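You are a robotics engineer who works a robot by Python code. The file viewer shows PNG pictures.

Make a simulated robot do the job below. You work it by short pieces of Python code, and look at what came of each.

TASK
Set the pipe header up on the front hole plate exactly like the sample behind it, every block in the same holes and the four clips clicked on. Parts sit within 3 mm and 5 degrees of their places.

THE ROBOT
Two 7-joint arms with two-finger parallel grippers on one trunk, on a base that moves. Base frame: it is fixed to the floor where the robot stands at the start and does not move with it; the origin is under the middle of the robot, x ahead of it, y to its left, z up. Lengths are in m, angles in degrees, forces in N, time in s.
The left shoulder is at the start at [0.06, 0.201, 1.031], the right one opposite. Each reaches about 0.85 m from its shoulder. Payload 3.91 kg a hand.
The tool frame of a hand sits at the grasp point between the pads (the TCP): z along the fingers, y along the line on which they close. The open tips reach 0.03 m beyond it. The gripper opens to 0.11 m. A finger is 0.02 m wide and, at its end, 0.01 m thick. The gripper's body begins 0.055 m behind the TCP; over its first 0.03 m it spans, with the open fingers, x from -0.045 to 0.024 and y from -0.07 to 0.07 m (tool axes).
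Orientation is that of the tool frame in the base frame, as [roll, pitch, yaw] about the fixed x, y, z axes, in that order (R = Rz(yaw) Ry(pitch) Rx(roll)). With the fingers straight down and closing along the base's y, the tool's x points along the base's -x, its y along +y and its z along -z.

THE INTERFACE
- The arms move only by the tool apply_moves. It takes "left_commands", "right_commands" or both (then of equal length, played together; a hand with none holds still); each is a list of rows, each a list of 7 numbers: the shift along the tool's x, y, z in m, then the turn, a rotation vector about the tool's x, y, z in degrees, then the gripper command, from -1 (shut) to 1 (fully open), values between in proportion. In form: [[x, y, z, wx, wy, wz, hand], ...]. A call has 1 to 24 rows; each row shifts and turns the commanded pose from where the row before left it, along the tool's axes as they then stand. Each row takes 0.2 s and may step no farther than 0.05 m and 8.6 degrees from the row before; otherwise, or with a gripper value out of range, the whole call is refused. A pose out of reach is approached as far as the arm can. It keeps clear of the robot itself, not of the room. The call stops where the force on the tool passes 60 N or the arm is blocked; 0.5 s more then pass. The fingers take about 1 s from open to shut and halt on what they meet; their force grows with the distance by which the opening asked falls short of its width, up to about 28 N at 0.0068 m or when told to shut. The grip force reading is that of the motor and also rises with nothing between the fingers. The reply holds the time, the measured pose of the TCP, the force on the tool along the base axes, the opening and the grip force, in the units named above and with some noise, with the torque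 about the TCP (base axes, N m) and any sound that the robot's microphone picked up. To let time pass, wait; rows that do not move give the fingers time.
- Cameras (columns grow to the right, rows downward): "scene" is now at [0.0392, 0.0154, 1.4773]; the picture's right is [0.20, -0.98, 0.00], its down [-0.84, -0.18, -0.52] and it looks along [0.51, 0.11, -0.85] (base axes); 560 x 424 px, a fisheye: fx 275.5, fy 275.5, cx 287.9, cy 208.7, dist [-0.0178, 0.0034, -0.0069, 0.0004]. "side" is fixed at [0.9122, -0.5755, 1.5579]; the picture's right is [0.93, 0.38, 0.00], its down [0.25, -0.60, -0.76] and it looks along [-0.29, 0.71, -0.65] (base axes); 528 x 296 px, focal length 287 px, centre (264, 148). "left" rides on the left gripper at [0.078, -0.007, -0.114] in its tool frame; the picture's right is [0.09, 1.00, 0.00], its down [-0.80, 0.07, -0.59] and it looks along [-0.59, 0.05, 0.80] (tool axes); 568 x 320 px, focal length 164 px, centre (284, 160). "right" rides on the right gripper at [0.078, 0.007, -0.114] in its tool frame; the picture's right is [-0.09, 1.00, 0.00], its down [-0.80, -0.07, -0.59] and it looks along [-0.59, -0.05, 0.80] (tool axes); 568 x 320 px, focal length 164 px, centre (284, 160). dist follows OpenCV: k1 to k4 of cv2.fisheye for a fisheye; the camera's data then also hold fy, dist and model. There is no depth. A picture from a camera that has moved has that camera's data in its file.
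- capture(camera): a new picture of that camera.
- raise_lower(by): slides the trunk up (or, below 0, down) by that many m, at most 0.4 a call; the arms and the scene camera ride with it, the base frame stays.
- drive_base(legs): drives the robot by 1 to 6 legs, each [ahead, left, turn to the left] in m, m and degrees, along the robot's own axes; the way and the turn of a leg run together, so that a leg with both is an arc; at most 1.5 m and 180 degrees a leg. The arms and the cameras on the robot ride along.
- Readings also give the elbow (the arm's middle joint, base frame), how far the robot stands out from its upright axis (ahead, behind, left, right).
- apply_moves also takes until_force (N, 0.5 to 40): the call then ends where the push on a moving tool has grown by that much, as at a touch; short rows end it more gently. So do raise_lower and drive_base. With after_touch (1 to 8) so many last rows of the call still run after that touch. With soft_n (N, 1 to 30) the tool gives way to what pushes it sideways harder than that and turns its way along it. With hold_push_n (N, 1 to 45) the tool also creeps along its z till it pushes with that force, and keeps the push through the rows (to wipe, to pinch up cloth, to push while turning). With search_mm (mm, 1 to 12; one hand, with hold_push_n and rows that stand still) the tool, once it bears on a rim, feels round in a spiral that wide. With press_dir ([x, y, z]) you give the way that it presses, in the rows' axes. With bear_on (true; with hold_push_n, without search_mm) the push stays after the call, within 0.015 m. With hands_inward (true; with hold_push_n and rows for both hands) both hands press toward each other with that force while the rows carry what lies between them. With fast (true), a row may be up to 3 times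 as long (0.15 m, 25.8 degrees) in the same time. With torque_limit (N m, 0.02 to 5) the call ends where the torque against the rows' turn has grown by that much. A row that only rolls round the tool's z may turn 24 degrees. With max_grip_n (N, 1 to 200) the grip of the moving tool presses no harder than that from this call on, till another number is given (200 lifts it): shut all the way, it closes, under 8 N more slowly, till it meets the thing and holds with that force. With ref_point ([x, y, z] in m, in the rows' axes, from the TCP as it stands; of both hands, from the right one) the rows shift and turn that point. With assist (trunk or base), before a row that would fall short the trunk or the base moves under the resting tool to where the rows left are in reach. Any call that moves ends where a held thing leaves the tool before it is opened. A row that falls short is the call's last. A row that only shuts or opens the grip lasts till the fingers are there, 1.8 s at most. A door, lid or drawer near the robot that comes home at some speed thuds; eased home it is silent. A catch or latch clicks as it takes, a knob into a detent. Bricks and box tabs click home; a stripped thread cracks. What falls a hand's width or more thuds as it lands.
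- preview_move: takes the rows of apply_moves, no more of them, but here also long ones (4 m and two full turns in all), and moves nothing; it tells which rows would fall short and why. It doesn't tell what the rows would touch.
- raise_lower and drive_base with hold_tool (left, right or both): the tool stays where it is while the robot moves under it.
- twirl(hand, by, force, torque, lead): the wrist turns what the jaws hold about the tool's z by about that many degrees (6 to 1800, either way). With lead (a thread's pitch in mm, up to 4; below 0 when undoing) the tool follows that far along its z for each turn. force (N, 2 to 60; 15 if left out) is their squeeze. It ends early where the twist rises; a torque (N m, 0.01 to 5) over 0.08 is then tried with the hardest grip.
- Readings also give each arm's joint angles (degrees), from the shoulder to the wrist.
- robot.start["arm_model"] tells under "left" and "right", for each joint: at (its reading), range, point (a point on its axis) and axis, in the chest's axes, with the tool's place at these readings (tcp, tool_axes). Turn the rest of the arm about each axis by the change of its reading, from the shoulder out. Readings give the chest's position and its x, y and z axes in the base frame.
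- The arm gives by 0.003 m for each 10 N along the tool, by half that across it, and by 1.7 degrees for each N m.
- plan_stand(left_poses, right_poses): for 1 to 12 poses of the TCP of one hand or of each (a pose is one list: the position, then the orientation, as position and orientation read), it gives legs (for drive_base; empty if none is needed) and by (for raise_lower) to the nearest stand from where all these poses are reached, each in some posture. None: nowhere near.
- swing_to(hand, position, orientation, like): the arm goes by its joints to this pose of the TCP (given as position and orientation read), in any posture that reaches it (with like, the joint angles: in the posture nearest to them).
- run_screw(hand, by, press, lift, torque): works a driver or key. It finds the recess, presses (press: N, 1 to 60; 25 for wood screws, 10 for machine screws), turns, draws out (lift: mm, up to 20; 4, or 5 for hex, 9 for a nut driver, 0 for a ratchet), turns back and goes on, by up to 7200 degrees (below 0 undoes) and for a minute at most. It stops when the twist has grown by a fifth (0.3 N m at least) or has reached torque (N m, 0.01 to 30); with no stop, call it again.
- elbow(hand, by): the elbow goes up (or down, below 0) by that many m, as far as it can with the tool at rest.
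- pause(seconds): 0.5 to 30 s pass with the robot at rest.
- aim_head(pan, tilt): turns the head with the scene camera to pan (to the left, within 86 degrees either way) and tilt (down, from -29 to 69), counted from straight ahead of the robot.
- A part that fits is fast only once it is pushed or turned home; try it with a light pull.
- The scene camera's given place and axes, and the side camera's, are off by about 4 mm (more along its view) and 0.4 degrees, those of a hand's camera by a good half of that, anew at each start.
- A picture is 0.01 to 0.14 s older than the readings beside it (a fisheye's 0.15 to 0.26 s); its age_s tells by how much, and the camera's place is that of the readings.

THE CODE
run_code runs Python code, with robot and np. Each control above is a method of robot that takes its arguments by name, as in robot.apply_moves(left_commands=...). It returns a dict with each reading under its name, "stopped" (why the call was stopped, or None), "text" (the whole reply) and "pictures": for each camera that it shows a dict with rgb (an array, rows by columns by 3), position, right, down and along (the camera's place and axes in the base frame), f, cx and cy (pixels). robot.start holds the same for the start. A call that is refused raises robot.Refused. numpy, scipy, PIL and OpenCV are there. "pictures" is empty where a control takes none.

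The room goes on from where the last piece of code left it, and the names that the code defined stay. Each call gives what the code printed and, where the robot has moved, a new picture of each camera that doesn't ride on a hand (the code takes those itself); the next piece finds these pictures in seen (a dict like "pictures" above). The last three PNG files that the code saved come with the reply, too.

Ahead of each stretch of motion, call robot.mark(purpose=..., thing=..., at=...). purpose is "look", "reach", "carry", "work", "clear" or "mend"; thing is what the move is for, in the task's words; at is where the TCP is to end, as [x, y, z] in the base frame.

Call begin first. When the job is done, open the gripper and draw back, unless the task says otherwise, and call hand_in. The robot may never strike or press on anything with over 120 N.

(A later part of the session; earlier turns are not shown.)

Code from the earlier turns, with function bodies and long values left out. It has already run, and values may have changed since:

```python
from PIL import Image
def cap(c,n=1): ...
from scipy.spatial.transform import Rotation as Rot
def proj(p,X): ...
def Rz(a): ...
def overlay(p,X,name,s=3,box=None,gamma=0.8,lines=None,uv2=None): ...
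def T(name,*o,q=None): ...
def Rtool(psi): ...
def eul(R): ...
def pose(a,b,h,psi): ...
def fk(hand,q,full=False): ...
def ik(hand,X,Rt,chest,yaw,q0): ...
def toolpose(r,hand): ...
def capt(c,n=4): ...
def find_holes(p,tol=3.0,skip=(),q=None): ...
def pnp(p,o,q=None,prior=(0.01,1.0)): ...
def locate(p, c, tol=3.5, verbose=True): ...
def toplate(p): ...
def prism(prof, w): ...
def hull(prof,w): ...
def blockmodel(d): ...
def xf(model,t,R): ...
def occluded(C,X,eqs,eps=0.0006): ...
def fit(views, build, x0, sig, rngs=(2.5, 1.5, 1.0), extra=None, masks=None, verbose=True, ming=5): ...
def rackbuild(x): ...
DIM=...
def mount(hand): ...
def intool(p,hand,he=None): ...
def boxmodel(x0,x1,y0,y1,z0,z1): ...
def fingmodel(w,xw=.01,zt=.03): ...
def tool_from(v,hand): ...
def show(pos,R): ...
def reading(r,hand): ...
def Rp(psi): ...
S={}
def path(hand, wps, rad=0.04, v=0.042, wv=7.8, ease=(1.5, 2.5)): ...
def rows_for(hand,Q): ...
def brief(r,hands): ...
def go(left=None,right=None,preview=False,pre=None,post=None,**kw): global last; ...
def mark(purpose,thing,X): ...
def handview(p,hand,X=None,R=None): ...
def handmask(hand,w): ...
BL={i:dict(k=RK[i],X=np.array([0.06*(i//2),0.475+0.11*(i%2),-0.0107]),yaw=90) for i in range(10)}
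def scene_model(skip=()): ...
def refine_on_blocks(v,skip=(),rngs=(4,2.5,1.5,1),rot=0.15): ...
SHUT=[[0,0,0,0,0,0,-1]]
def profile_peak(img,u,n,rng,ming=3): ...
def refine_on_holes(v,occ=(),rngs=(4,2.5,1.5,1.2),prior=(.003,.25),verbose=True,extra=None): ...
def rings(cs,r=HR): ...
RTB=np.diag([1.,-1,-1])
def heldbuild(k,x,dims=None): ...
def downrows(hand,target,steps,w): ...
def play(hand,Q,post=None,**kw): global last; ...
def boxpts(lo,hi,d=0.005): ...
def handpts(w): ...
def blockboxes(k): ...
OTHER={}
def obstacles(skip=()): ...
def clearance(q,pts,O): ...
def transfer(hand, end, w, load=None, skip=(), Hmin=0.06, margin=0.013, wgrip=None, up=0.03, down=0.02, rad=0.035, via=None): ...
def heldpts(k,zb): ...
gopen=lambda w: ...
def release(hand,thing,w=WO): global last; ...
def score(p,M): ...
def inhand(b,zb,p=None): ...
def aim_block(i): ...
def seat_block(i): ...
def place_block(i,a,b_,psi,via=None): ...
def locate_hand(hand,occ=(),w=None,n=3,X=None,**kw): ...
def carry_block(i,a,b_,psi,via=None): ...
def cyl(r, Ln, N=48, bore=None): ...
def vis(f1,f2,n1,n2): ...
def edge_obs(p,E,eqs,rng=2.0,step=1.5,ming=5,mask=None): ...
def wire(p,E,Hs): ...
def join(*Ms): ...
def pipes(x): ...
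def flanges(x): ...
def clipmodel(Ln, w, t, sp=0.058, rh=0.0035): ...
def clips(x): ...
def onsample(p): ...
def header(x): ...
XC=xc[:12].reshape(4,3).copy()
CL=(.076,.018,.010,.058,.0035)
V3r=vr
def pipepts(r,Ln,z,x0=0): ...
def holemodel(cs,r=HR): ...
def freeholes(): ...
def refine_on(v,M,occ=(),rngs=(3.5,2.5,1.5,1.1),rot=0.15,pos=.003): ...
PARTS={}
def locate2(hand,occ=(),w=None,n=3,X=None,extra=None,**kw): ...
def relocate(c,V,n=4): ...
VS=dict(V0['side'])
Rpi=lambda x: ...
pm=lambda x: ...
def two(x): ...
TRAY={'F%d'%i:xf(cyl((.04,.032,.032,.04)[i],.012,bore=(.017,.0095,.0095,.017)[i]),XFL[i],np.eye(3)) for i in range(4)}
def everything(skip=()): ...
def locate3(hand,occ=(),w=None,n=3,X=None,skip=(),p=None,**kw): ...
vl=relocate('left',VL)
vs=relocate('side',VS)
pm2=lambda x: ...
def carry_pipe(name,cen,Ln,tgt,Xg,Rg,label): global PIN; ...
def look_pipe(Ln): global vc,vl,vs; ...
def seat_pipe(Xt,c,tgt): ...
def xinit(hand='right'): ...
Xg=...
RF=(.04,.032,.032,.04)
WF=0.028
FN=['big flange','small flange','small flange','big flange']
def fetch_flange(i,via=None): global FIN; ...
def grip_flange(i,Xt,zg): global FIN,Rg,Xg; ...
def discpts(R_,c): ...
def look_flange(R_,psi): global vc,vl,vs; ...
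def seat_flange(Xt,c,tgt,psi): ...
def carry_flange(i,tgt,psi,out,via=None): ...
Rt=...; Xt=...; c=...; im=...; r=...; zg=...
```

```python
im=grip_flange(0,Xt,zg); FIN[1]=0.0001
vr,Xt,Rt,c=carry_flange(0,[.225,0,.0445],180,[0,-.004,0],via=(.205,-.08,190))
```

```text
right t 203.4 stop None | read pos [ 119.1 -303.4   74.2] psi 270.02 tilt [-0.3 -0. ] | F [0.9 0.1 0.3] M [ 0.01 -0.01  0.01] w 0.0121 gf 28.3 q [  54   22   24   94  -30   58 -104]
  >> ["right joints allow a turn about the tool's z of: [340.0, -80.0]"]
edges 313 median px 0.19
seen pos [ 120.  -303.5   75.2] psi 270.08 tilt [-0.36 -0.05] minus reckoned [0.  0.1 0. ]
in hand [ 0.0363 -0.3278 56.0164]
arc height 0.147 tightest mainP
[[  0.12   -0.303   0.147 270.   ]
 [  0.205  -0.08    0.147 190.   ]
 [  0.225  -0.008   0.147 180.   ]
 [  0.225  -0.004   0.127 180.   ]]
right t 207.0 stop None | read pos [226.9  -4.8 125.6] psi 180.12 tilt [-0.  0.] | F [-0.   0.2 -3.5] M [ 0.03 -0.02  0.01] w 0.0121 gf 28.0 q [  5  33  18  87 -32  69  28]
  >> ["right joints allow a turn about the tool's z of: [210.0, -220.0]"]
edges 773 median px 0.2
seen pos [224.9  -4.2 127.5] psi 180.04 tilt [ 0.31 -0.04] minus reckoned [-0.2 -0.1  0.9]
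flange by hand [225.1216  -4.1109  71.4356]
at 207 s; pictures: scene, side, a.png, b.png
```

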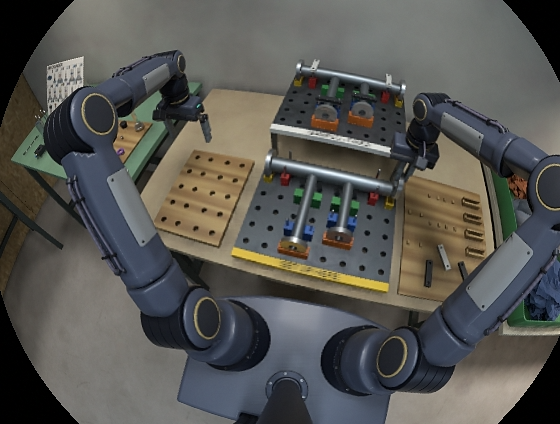

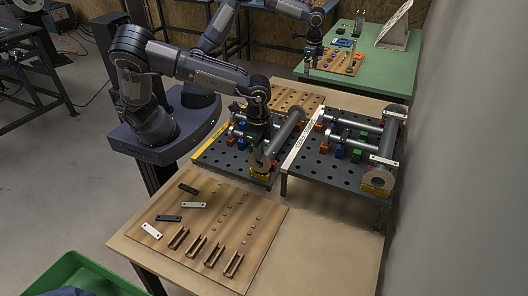

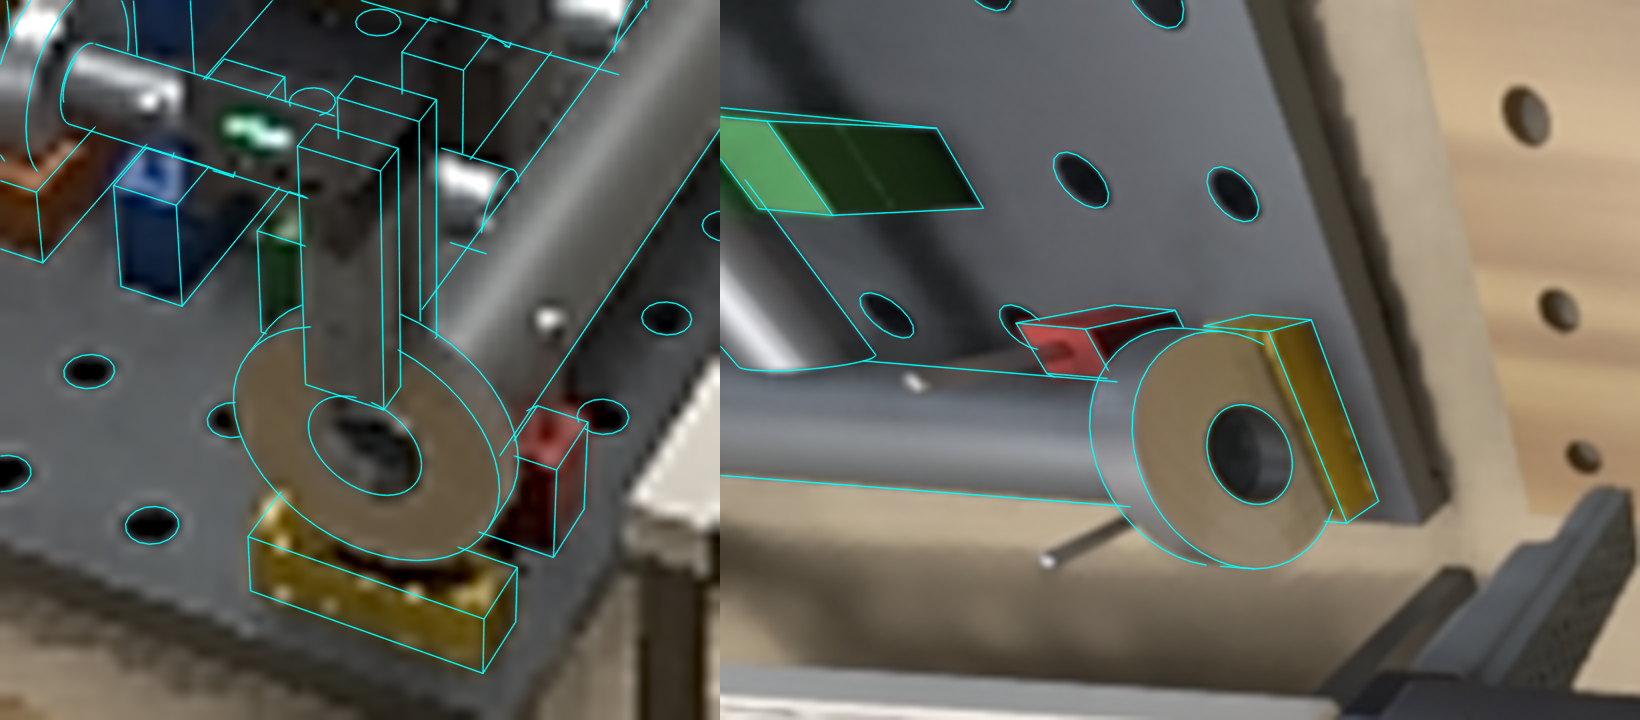

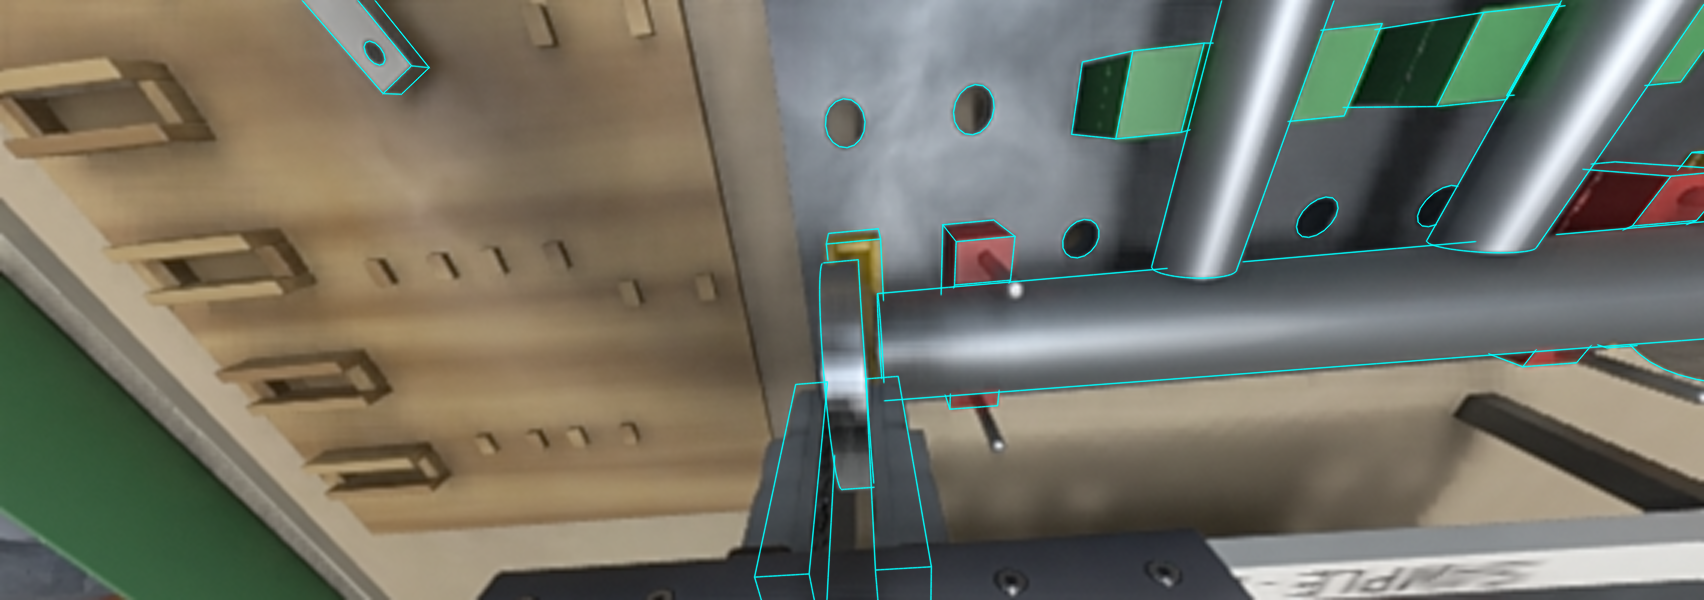

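```python
VA=vr
r=seat_flange(Xt,c,[.225,0,.044],180)
vr,Xt,Rt,c=look_flange(.04,180); VB=vr
PIN_TOP={}
def pinmodel(c,ax,top,r=.0027):
    th=np.linspace(0,2*np.pi,13)
    out=[]
    for s in(-1,1):
        p=np.array(c)+s*.029*np.array(ax); out+=[np.array([p+[0,0,.04],p+[0,0,top]]),p+np.c_[r*np.cos(th),r*np.sin(th),0*th+top-r]]
    return out
a=overlay(VA,None,None,9,(305,70,355,160),lines=pinmodel([.225,.05,0],[1,0,0],.082)); b=overlay(VB,None,None,9,(305,90,355,180),lines=pinmodel([.225,.05,0],[1,0,0],.082))
d=overlay(V3r,None,None,9,(410,120,480,210),lines=pinmodel([.225,.05,0],[1,0,0],.082))
Image.fromarray(np.hstack([a,b,d])).save('c.png')
```

```text
right t 209.1 stop None | read pos [224.4   0.1 101.4] psi 180.22 tilt [-0.  0.] | F [-1.2 -0.8  3.5] M [-0.05  0.02  0.02] w 0.0121 gf 28.2 q [  5  35  18  89 -33  65  29]
  >> ["right joints allow a turn about the tool's z of: [210.0, -220.0]"]
edges 695 median px 0.21
seen pos [224.6   0.5 101.9] psi 180.08 tilt [ 0.27 -0.03] minus reckoned [-0.1  0.6  2.9]
flange by hand [224.853    0.5877  45.8798]
at 209 s; pictures: scene, side, a.png, b.png, c.png
```

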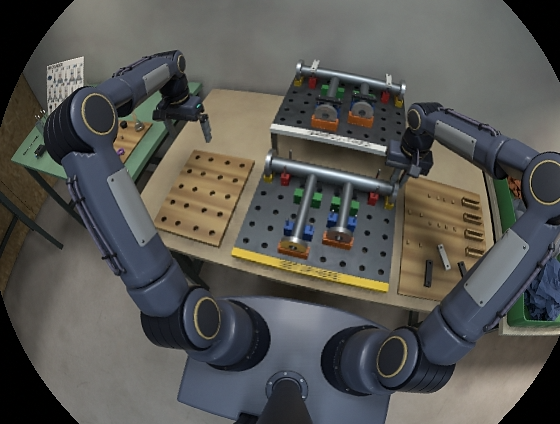

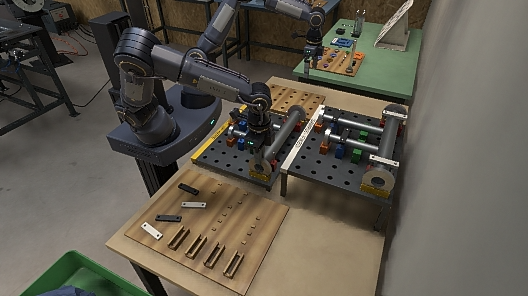

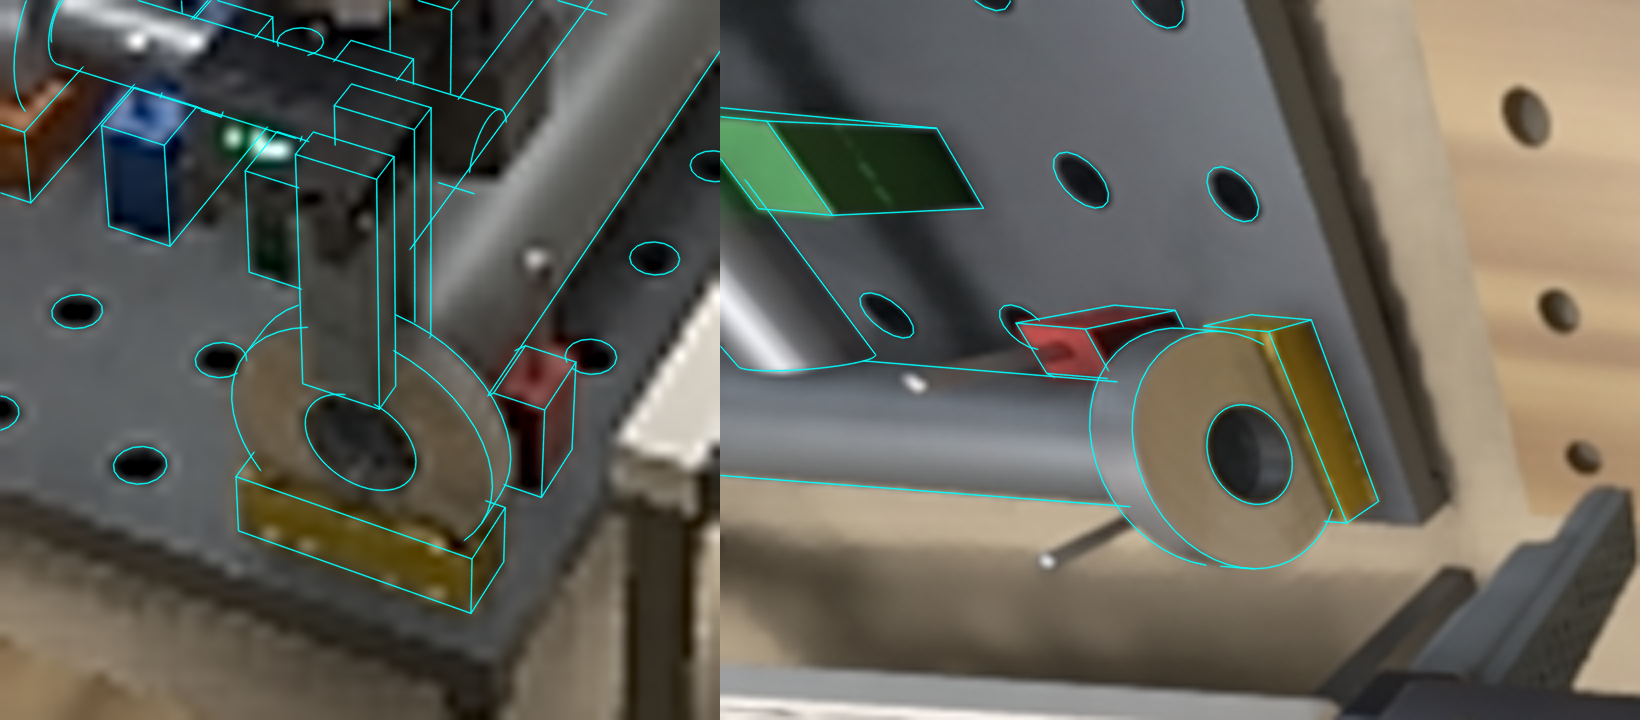

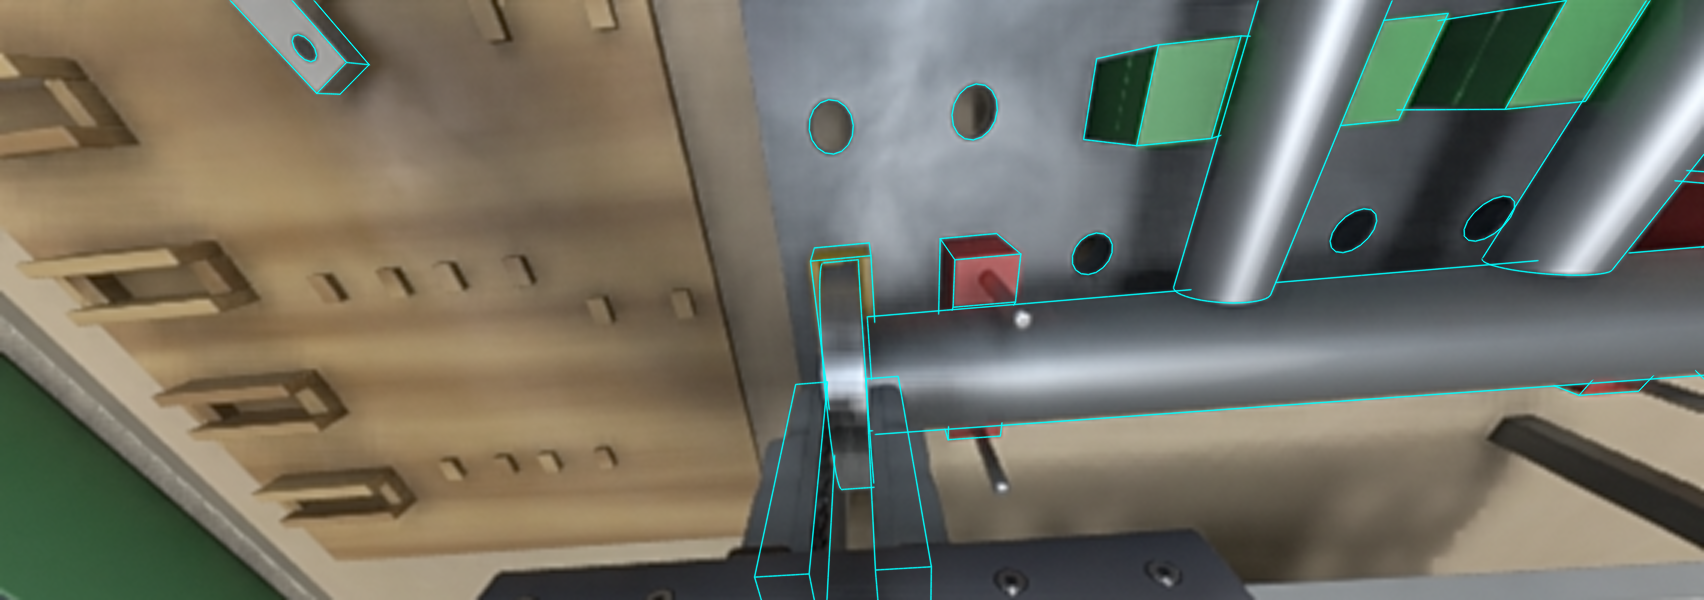

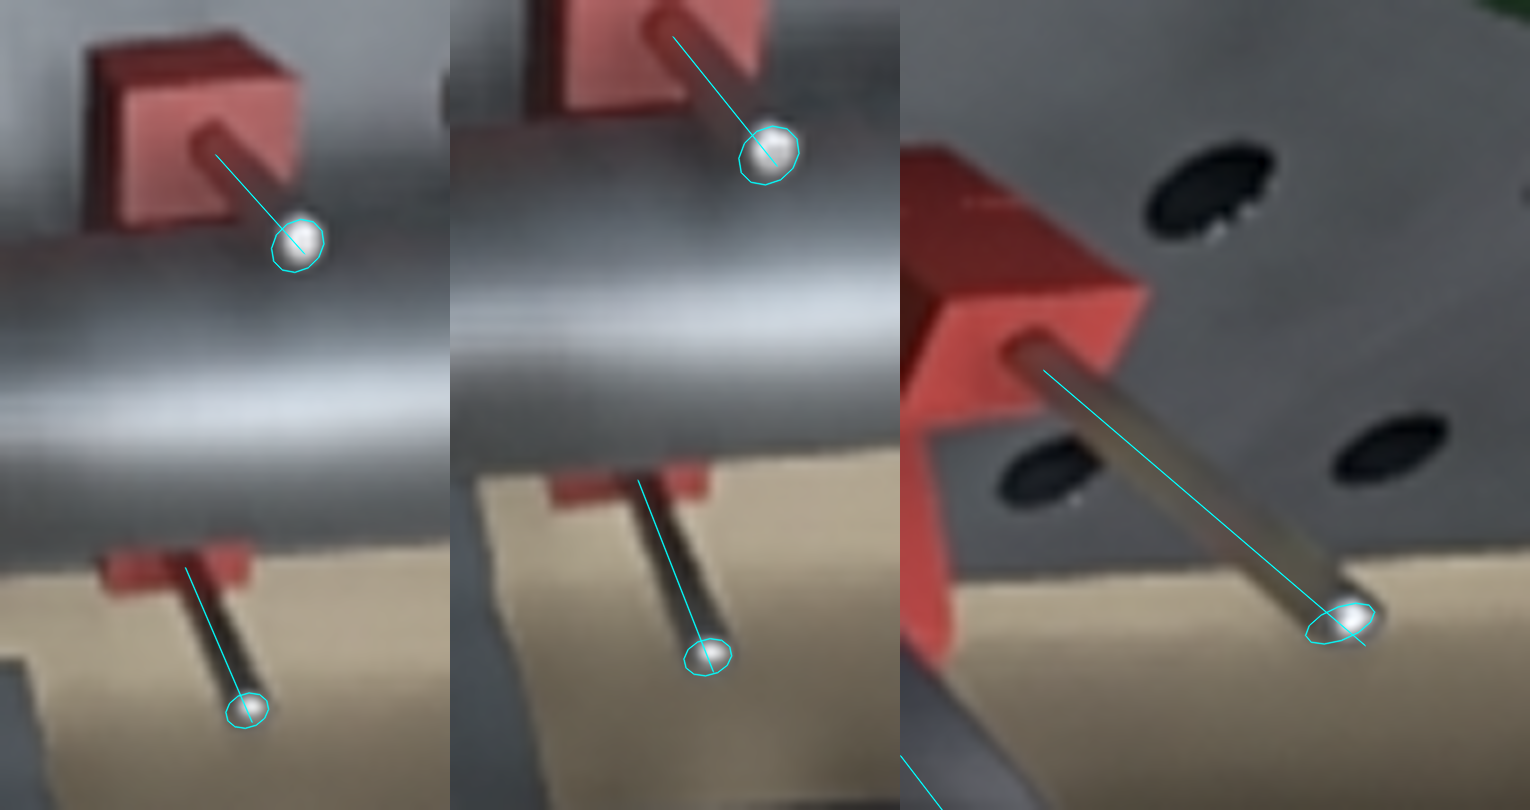

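```python
PARTS['FR']=xf(cyl(.04,.012,bore=.017),np.array([.225,0,.045]),Rz(90)); OTHER['FRP']=((.185,-.006,.005),(.265,.006,.086))
for a_ in(.12,.18,.24,.30): OTHER['hold%d'%(a_*100)]=((a_-.012,-.345,-.021),(a_+.012,-.265,-.005))
CN=['white clip','black clip','white clip','black clip']; WC=0.032
HOLD_M=join(*[boxmodel(-.04,.36,-.36,-.06,-.028,-.021)])
def clipfit(v,x0,dims=CL,occ=(),free=False,rngs=(2.5,1.5,1.1)):
    return fit([v],lambda x:xf(clipmodel(*dims),x[:3],Rz(x[3])),x0,[.002,.002,.0005,1.5],rngs=rngs,extra=list(occ),ming=3)
def fetch_clip(i,via=None):
    c=np.array([XC[i,0],XC[i,1],-.011]); psi=180+XC[i,2]
    wps=transfer('right',np.array([c[0],c[1],.034,psi]),WC,up=.025,down=.008,via=via)
    mark('reach',CN[i],(c[0],c[1],.010)); go(right=wps)
    vr,Xt,Rt=locate3('right',X=xinit(),rngs=(5,3.5,2.5,1.5,1.1))
    x=clipfit(vr,list(c)+[XC[i,2]]); print('clip',np.round(x[:3]*1000,1),round(x[3],2))
    im=overlay(vr,None,None,3,(0,0,568,200),lines=wire(vr,*join(everything(('C%d'%i,)),xf(clipmodel(*CL),x[:3],Rz(x[3])))))
    return Xt,Rt,x,im
release('right','big flange',WF)
Xt,Rt,x,im=fetch_clip(2); Image.fromarray(im).save('a.png')
```

```text
arc height 0.136 tightest FRP
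right t 213.8 stop None | read pos [  85.6 -192.4   32. ] psi 203.42 tilt [-0.2   0.46] | F [ 0.1  0.5 -0.7] M [ 0.02 -0.02  0.  ] w 0.0318 gf 0.0 q [ 34  18  10 116 -32  43 -22]
  >> ["right joints allow a turn about the tool's z of: [280.0, -180.0]"]
edges 1134 median px 0.21
seen pos [  86.  -190.8   33. ] psi 203.46 tilt [-0.23  0.22] minus reckoned [-0.2 -0.9 -1. ]
edges 132 median px 0.12
clip [  86.2 -189.4  -11.2] 23.33
at 214 s; pictures: scene, side, a.png
```

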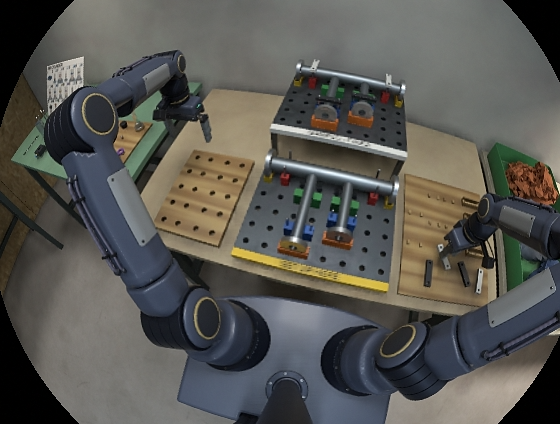

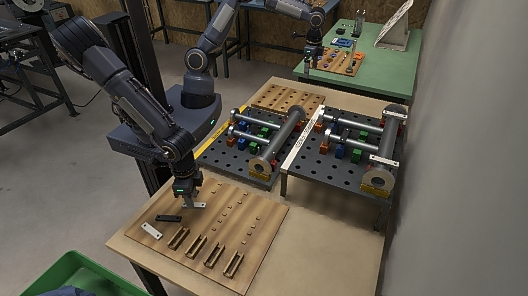

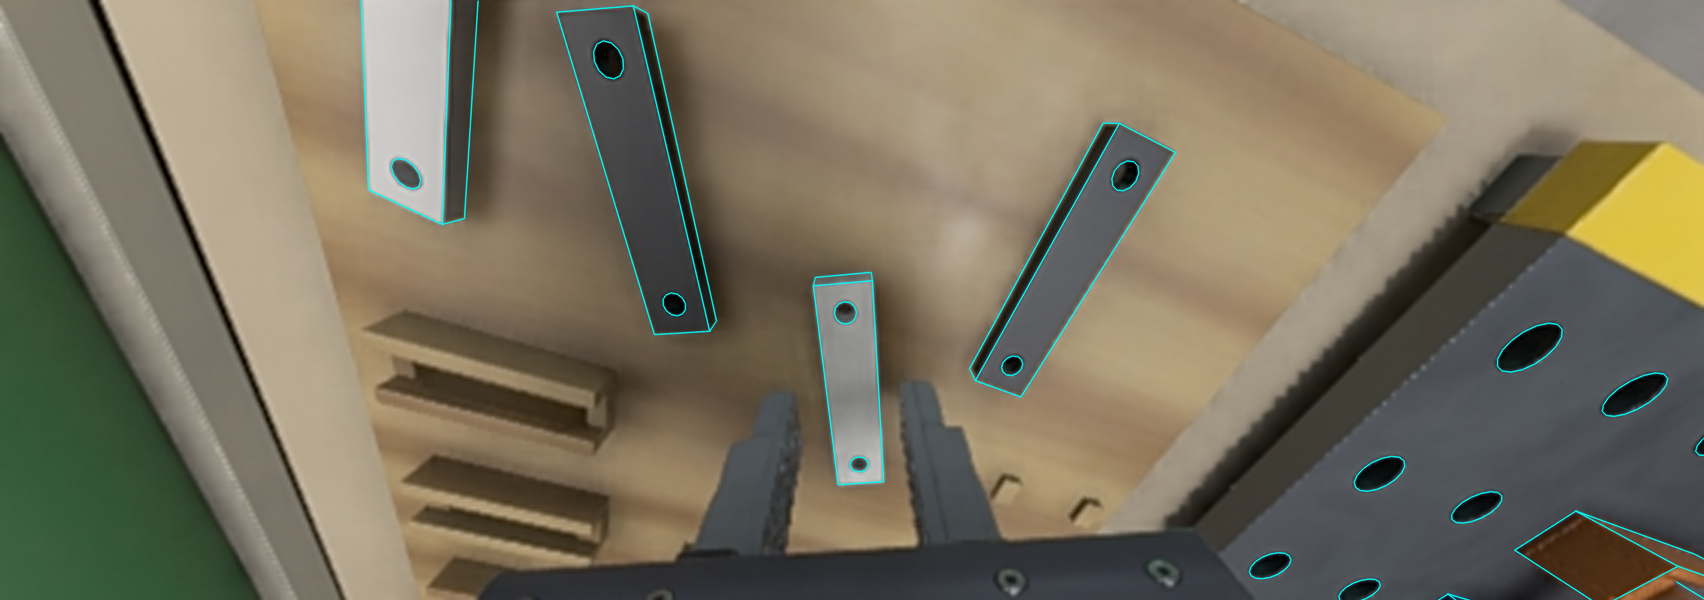

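```python
def heldclip(x): return xf(clipmodel(*CL),x[:3],Rot.from_rotvec(np.radians(x[3:6])).as_matrix()@RTB)
def clip_inhand(x0,p=None,sig=(.0015,.0007,.0005,.3,.3,.5)):
    p=intool(p or cap('right',4),'right'); p['mask']=np.zeros((320,568),bool); p['mask'][180:]=True
    p['occ']=[boxmodel(-.01,.01,s*.0095 if s>0 else -.02,.02 if s>0 else -.0095,-.05,.029)[1][0] for s in(-1,1)]
    x=fit([p],heldclip,x0,sig,rngs=(2.5,1.5,1.1),ming=2); print('clip in hand',np.round(x[:3]*1000,2),np.round(x[3:],2))
    return x,overlay(p,None,None,9,(250,85,320,185),0.7,lines=wire(p,*heldclip(x)))
def grip_clip(i,Xt,Rt,x,hg=.010):
    global CIN
    S['right']['X']=Xt.copy(); dpsi=np.degrees(np.arctan2(Rt[1,0],Rt[0,0]))%360-S['right']['psi']
    psi=180+x[3]-0.5*dpsi
    Q=[np.r_[x[0],x[1],z,psi,WC] for z in(.029,.024,.019,.015,.012,hg+.0005,hg)]
    r=play('right',Q,until_force=5)
    if r['stopped']: return None
    global last
    last=robot.apply_moves(right_commands=SHUT); S['right']['w']=0; brief(last,['right'])
    CIN,im=clip_inhand([0,0,hg-x[2],0,0,0]); return im
im=grip_clip(2,Xt,Rt,x)
if im is not None: Image.fromarray(im).save('a.png')
```

```text
right t 215.4 stop None | read pos [  85.7 -189.9   10.5] psi 203.42 tilt [-0.2   0.46] | F [0.5 0.8 0.7] M [0.01 0.01 0.  ] w 0.0318 gf 0.0 q [ 33  21   8 116 -34  39 -20]
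  >> ["right joints allow a turn about the tool's z of: [280.0, -170.0]"]
right t 216.4 stop None | read pos [  85.6 -190.1   10. ] psi 203.42 tilt [-0.2   0.46] | F [-0.8 -0.4 -0.5] M [0.02 0.02 0.01] w 0.0168 gf 27.5 q [ 33  21   8 116 -34  39 -20]
  >> ["right joints allow a turn about the tool's z of: [280.0, -170.0]"]
edges 139 median px 0.15
clip in hand [-0.41 -0.18 21.12] [-0.08 -0.65 -0.25]
at 216 s; pictures: scene, side, a.png
```

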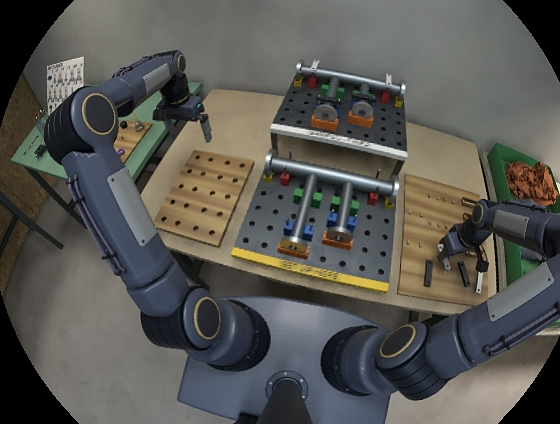

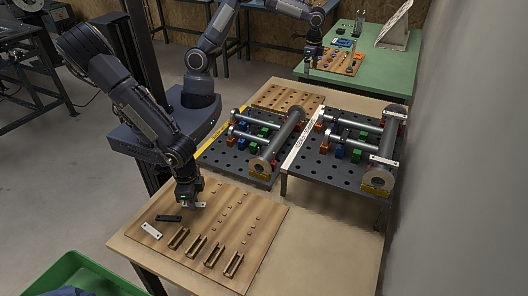

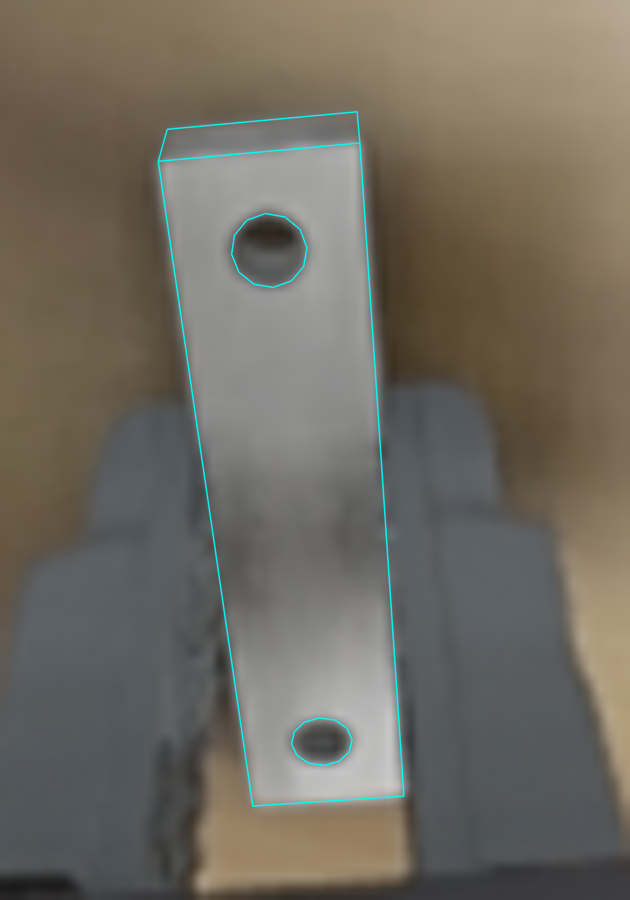

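```python
RY=Rot.from_euler('y',90,degrees=True).as_matrix()
def pins(b):
    top=.082 if b['k']=='R' else .074; H=DIM[b['k']]['H']; ax=Rz(b['yaw'])[:,0]
    E,Hs=join(*[xf(cyl(.003,top-.003-H,N=24),b['X']+s*.029*ax+[0,0,(top-.003+H)/2],RY) for s in(-1,1)])
    return [e for e in E if np.linalg.norm(e[0]-e[1])>.01],Hs
for i,b in BL.items():
    if b['k'] in 'RB': PARTS['pins%d'%i]=pins(b)
def carry_clip(i,blk,psi,via=None):
    b=BL[blk]; top=.082 if b['k']=='R' else .074
    OTHER.pop('C%d'%i); TRAY.pop('C%d'%i)
    tx=np.array([b['X'][0],b['X'][1],top+.016])-Rp(psi)@CIN[:3]
    ld=boxpts((-.038,-.009,0),(.038,.009,.010))+CIN[:3]
    wps=transfer('right',np.r_[tx,psi],0,load=ld,wgrip=.018,up=.015,down=.004,margin=.014,via=via)
    mark('carry',CN[i],tx-[0,0,.021]); go(right=wps)
    return look_clip(blk)
def look_clip(blk,again=True):
    global CIN,vs,vl
    b=BL[blk]; p=cap('right',4); im=None
    if again: CIN,im=clip_inhand(CIN,p,sig=(.001,.0005,.0003,.3,.3,.3))
    X0=xinit(); M=xf(heldclip(CIN),X0,S['right']['R'])
    vr,Xt,Rt=locate3('right',w=.018,occ=M[1],X=X0,p=p,rngs=(4.5,3,2,1.2))
    Rc=Rt@Rot.from_rotvec(np.radians(CIN[3:])).as_matrix()@RTB; c=Xt+Rt@CIN[:3]
    yaw=(np.degrees(np.arctan2(Rc[1,0],Rc[0,0]))-b['yaw']+90)%180-90
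    print('clip top minus block',np.round((c-b['X'])*1000,2),'yaw',round(yaw,2),'normal',np.round(np.degrees(Rc[:2,2]),2))
    M=join(xf(heldclip(CIN),Xt,Rt),everything())
    vs=relocate('side',VS); u=proj(vs,c)[0]
    a=overlay(vs,None,None,15,(u[0]-30,u[1]-28,u[0]+30,u[1]+32),lines=wire(vs,*M))[:900]
    Image.fromarray(np.hstack([a,im]) if im is not None else a).save('a.png')
    overlay(vr,None,'b.png',5,(120,30,460,195),lines=wire(vr,*M))
    return vr,Xt,Rt,c,yaw
vr,Xt,Rt,c,yaw=carry_clip(2,8,180)
```

```text
arc height 0.131 tightest FRP
right t 219.2 stop None | read pos [225.6  49.9 118.6] psi 180.02 tilt [0.1 0. ] | F [-0.2 -0.4 -0.4] M [ 0.01 -0.02  0.01] w 0.0168 gf 28.1 q [ -1  37  19  86 -33  68  35]
  >> ["right joints allow a turn about the tool's z of: [200.0, -220.0]"]
edges 139 median px 0.15
clip in hand [-0.39 -0.2  21.13] [-0.15 -0.85 -0.19]
edges 1065 median px 0.22
seen pos [224.4  50.9 118.7] psi 179.96 tilt [0.09 0.06] minus reckoned [-0.2  0.7 -0.4]
clip top minus block [-0.19  0.71 97.62] yaw 0.15 normal [-0.94 -0.22]
at 219 s; pictures: scene, side, a.png, b.png
```

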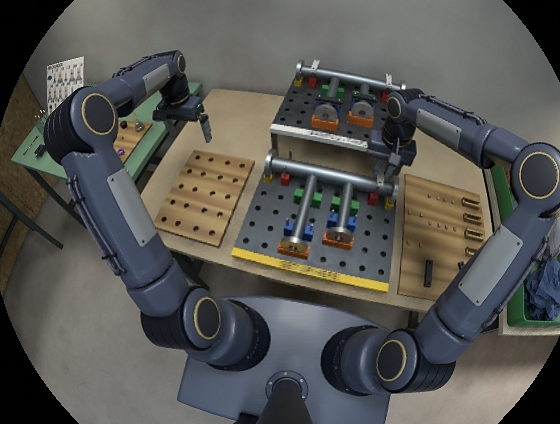

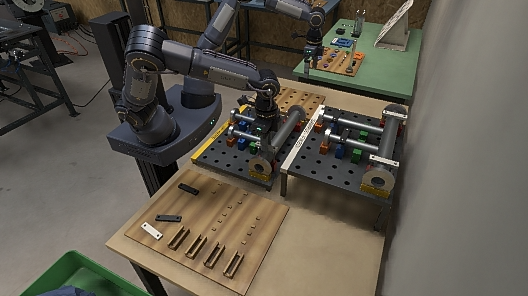

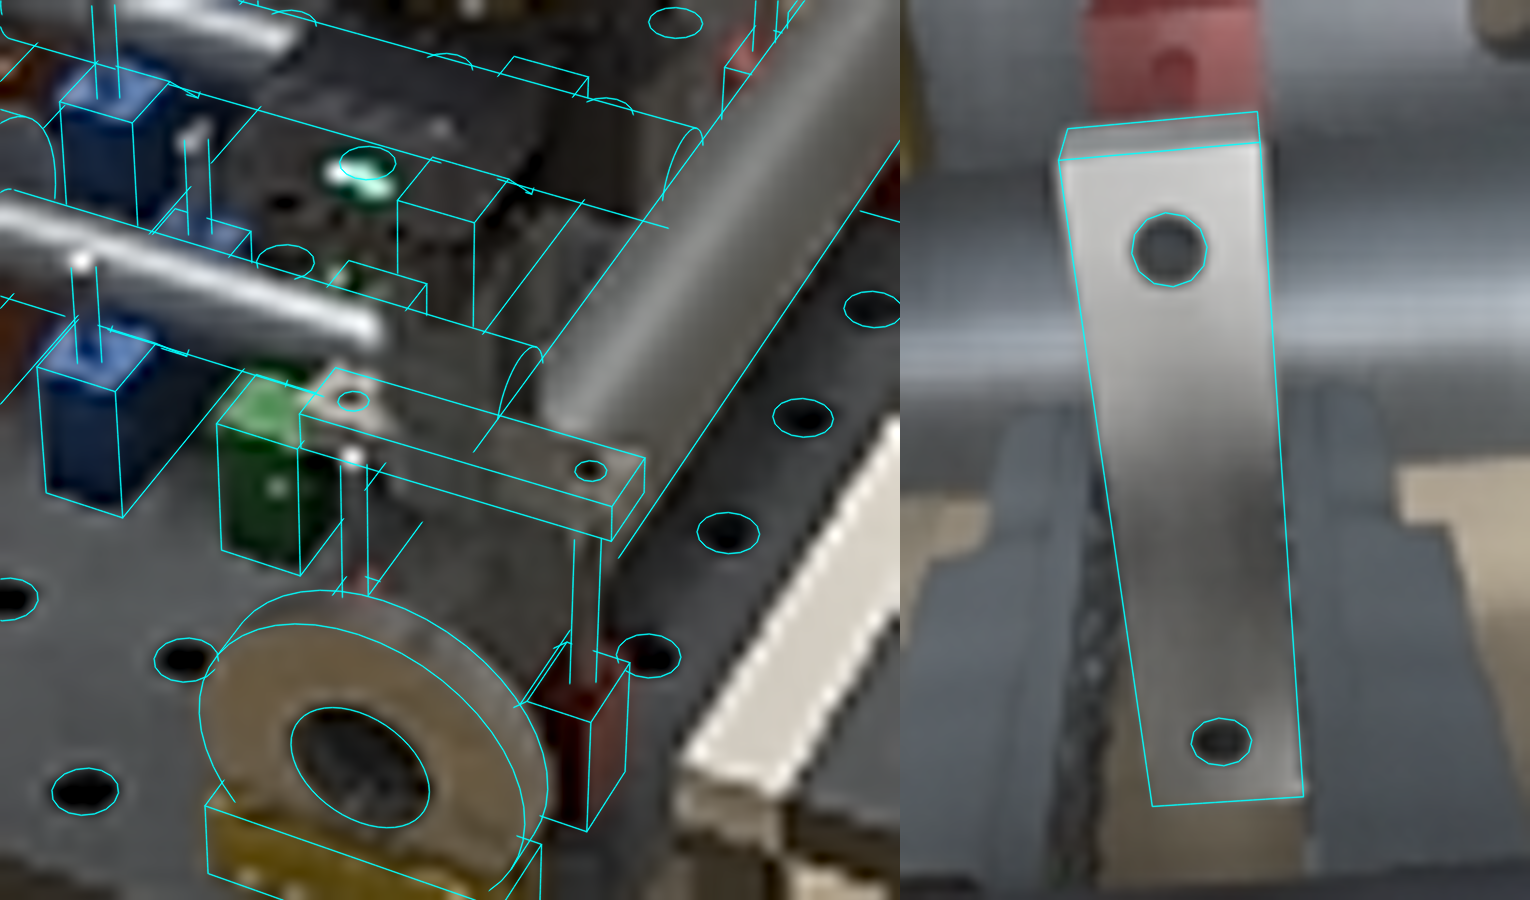

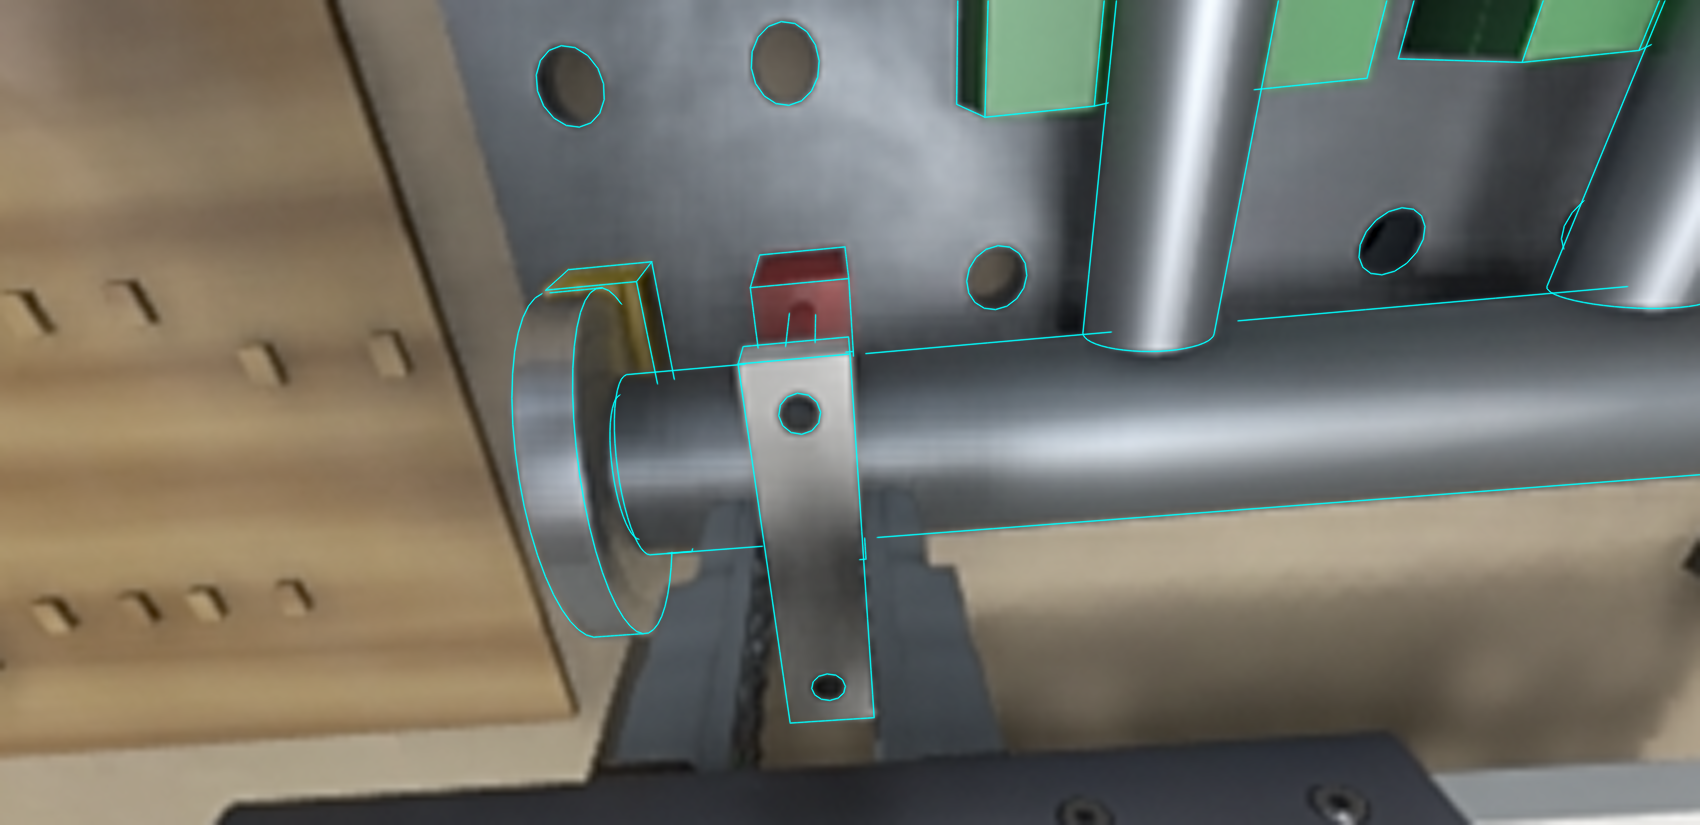

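```python
def thread_clip(blk,Xt,c,yaw,off=(0,0),F=8):
    b=BL[blk]; seat=.0765 if b['k']=='R' else .0685
    S['right']['X']=Xt.copy(); tx=Xt+np.array([b['X'][0]+off[0],b['X'][1]+off[1],seat])-c; psi=S['right']['psi']-yaw*0.7; b['tx']=tx; b['psi']=psi
    return play('right',[np.r_[tx+[0,0,dz],psi,0] for dz in(.019,.017,.015,.013,.011,.008,.005,.003,.0015)],until_force=F)
r=thread_clip(8,Xt,c,yaw,off=(0,.0003))
vr,Xt,Rt,c,yaw=look_clip(8)
```

```text
right t 221.3 stop None | read pos [224.6  49.8  99.6] psi 180.02 tilt [0.1 0. ] | F [-0.2 -0.6 -0.4] M [ 0.02  0.01 -0.02] w 0.0168 gf 27.7 q [ -1  38  18  87 -34  66  36]
  >> ["right joints allow a turn about the tool's z of: [200.0, -230.0]"]
edges 135 median px 0.2
clip in hand [-0.36 -0.18 21.1 ] [-0.22 -0.97 -0.26]
edges 968 median px 0.24
seen pos [224.6  50.5 100.2] psi 180.02 tilt [ 0.18 -0.01] minus reckoned [ 0.  -0.   1.1]
clip top minus block [ 0.01  0.29 79.14] yaw 0.28 normal [-1.14 -0.21]
at 221 s; pictures: scene, side, a.png, b.png
```

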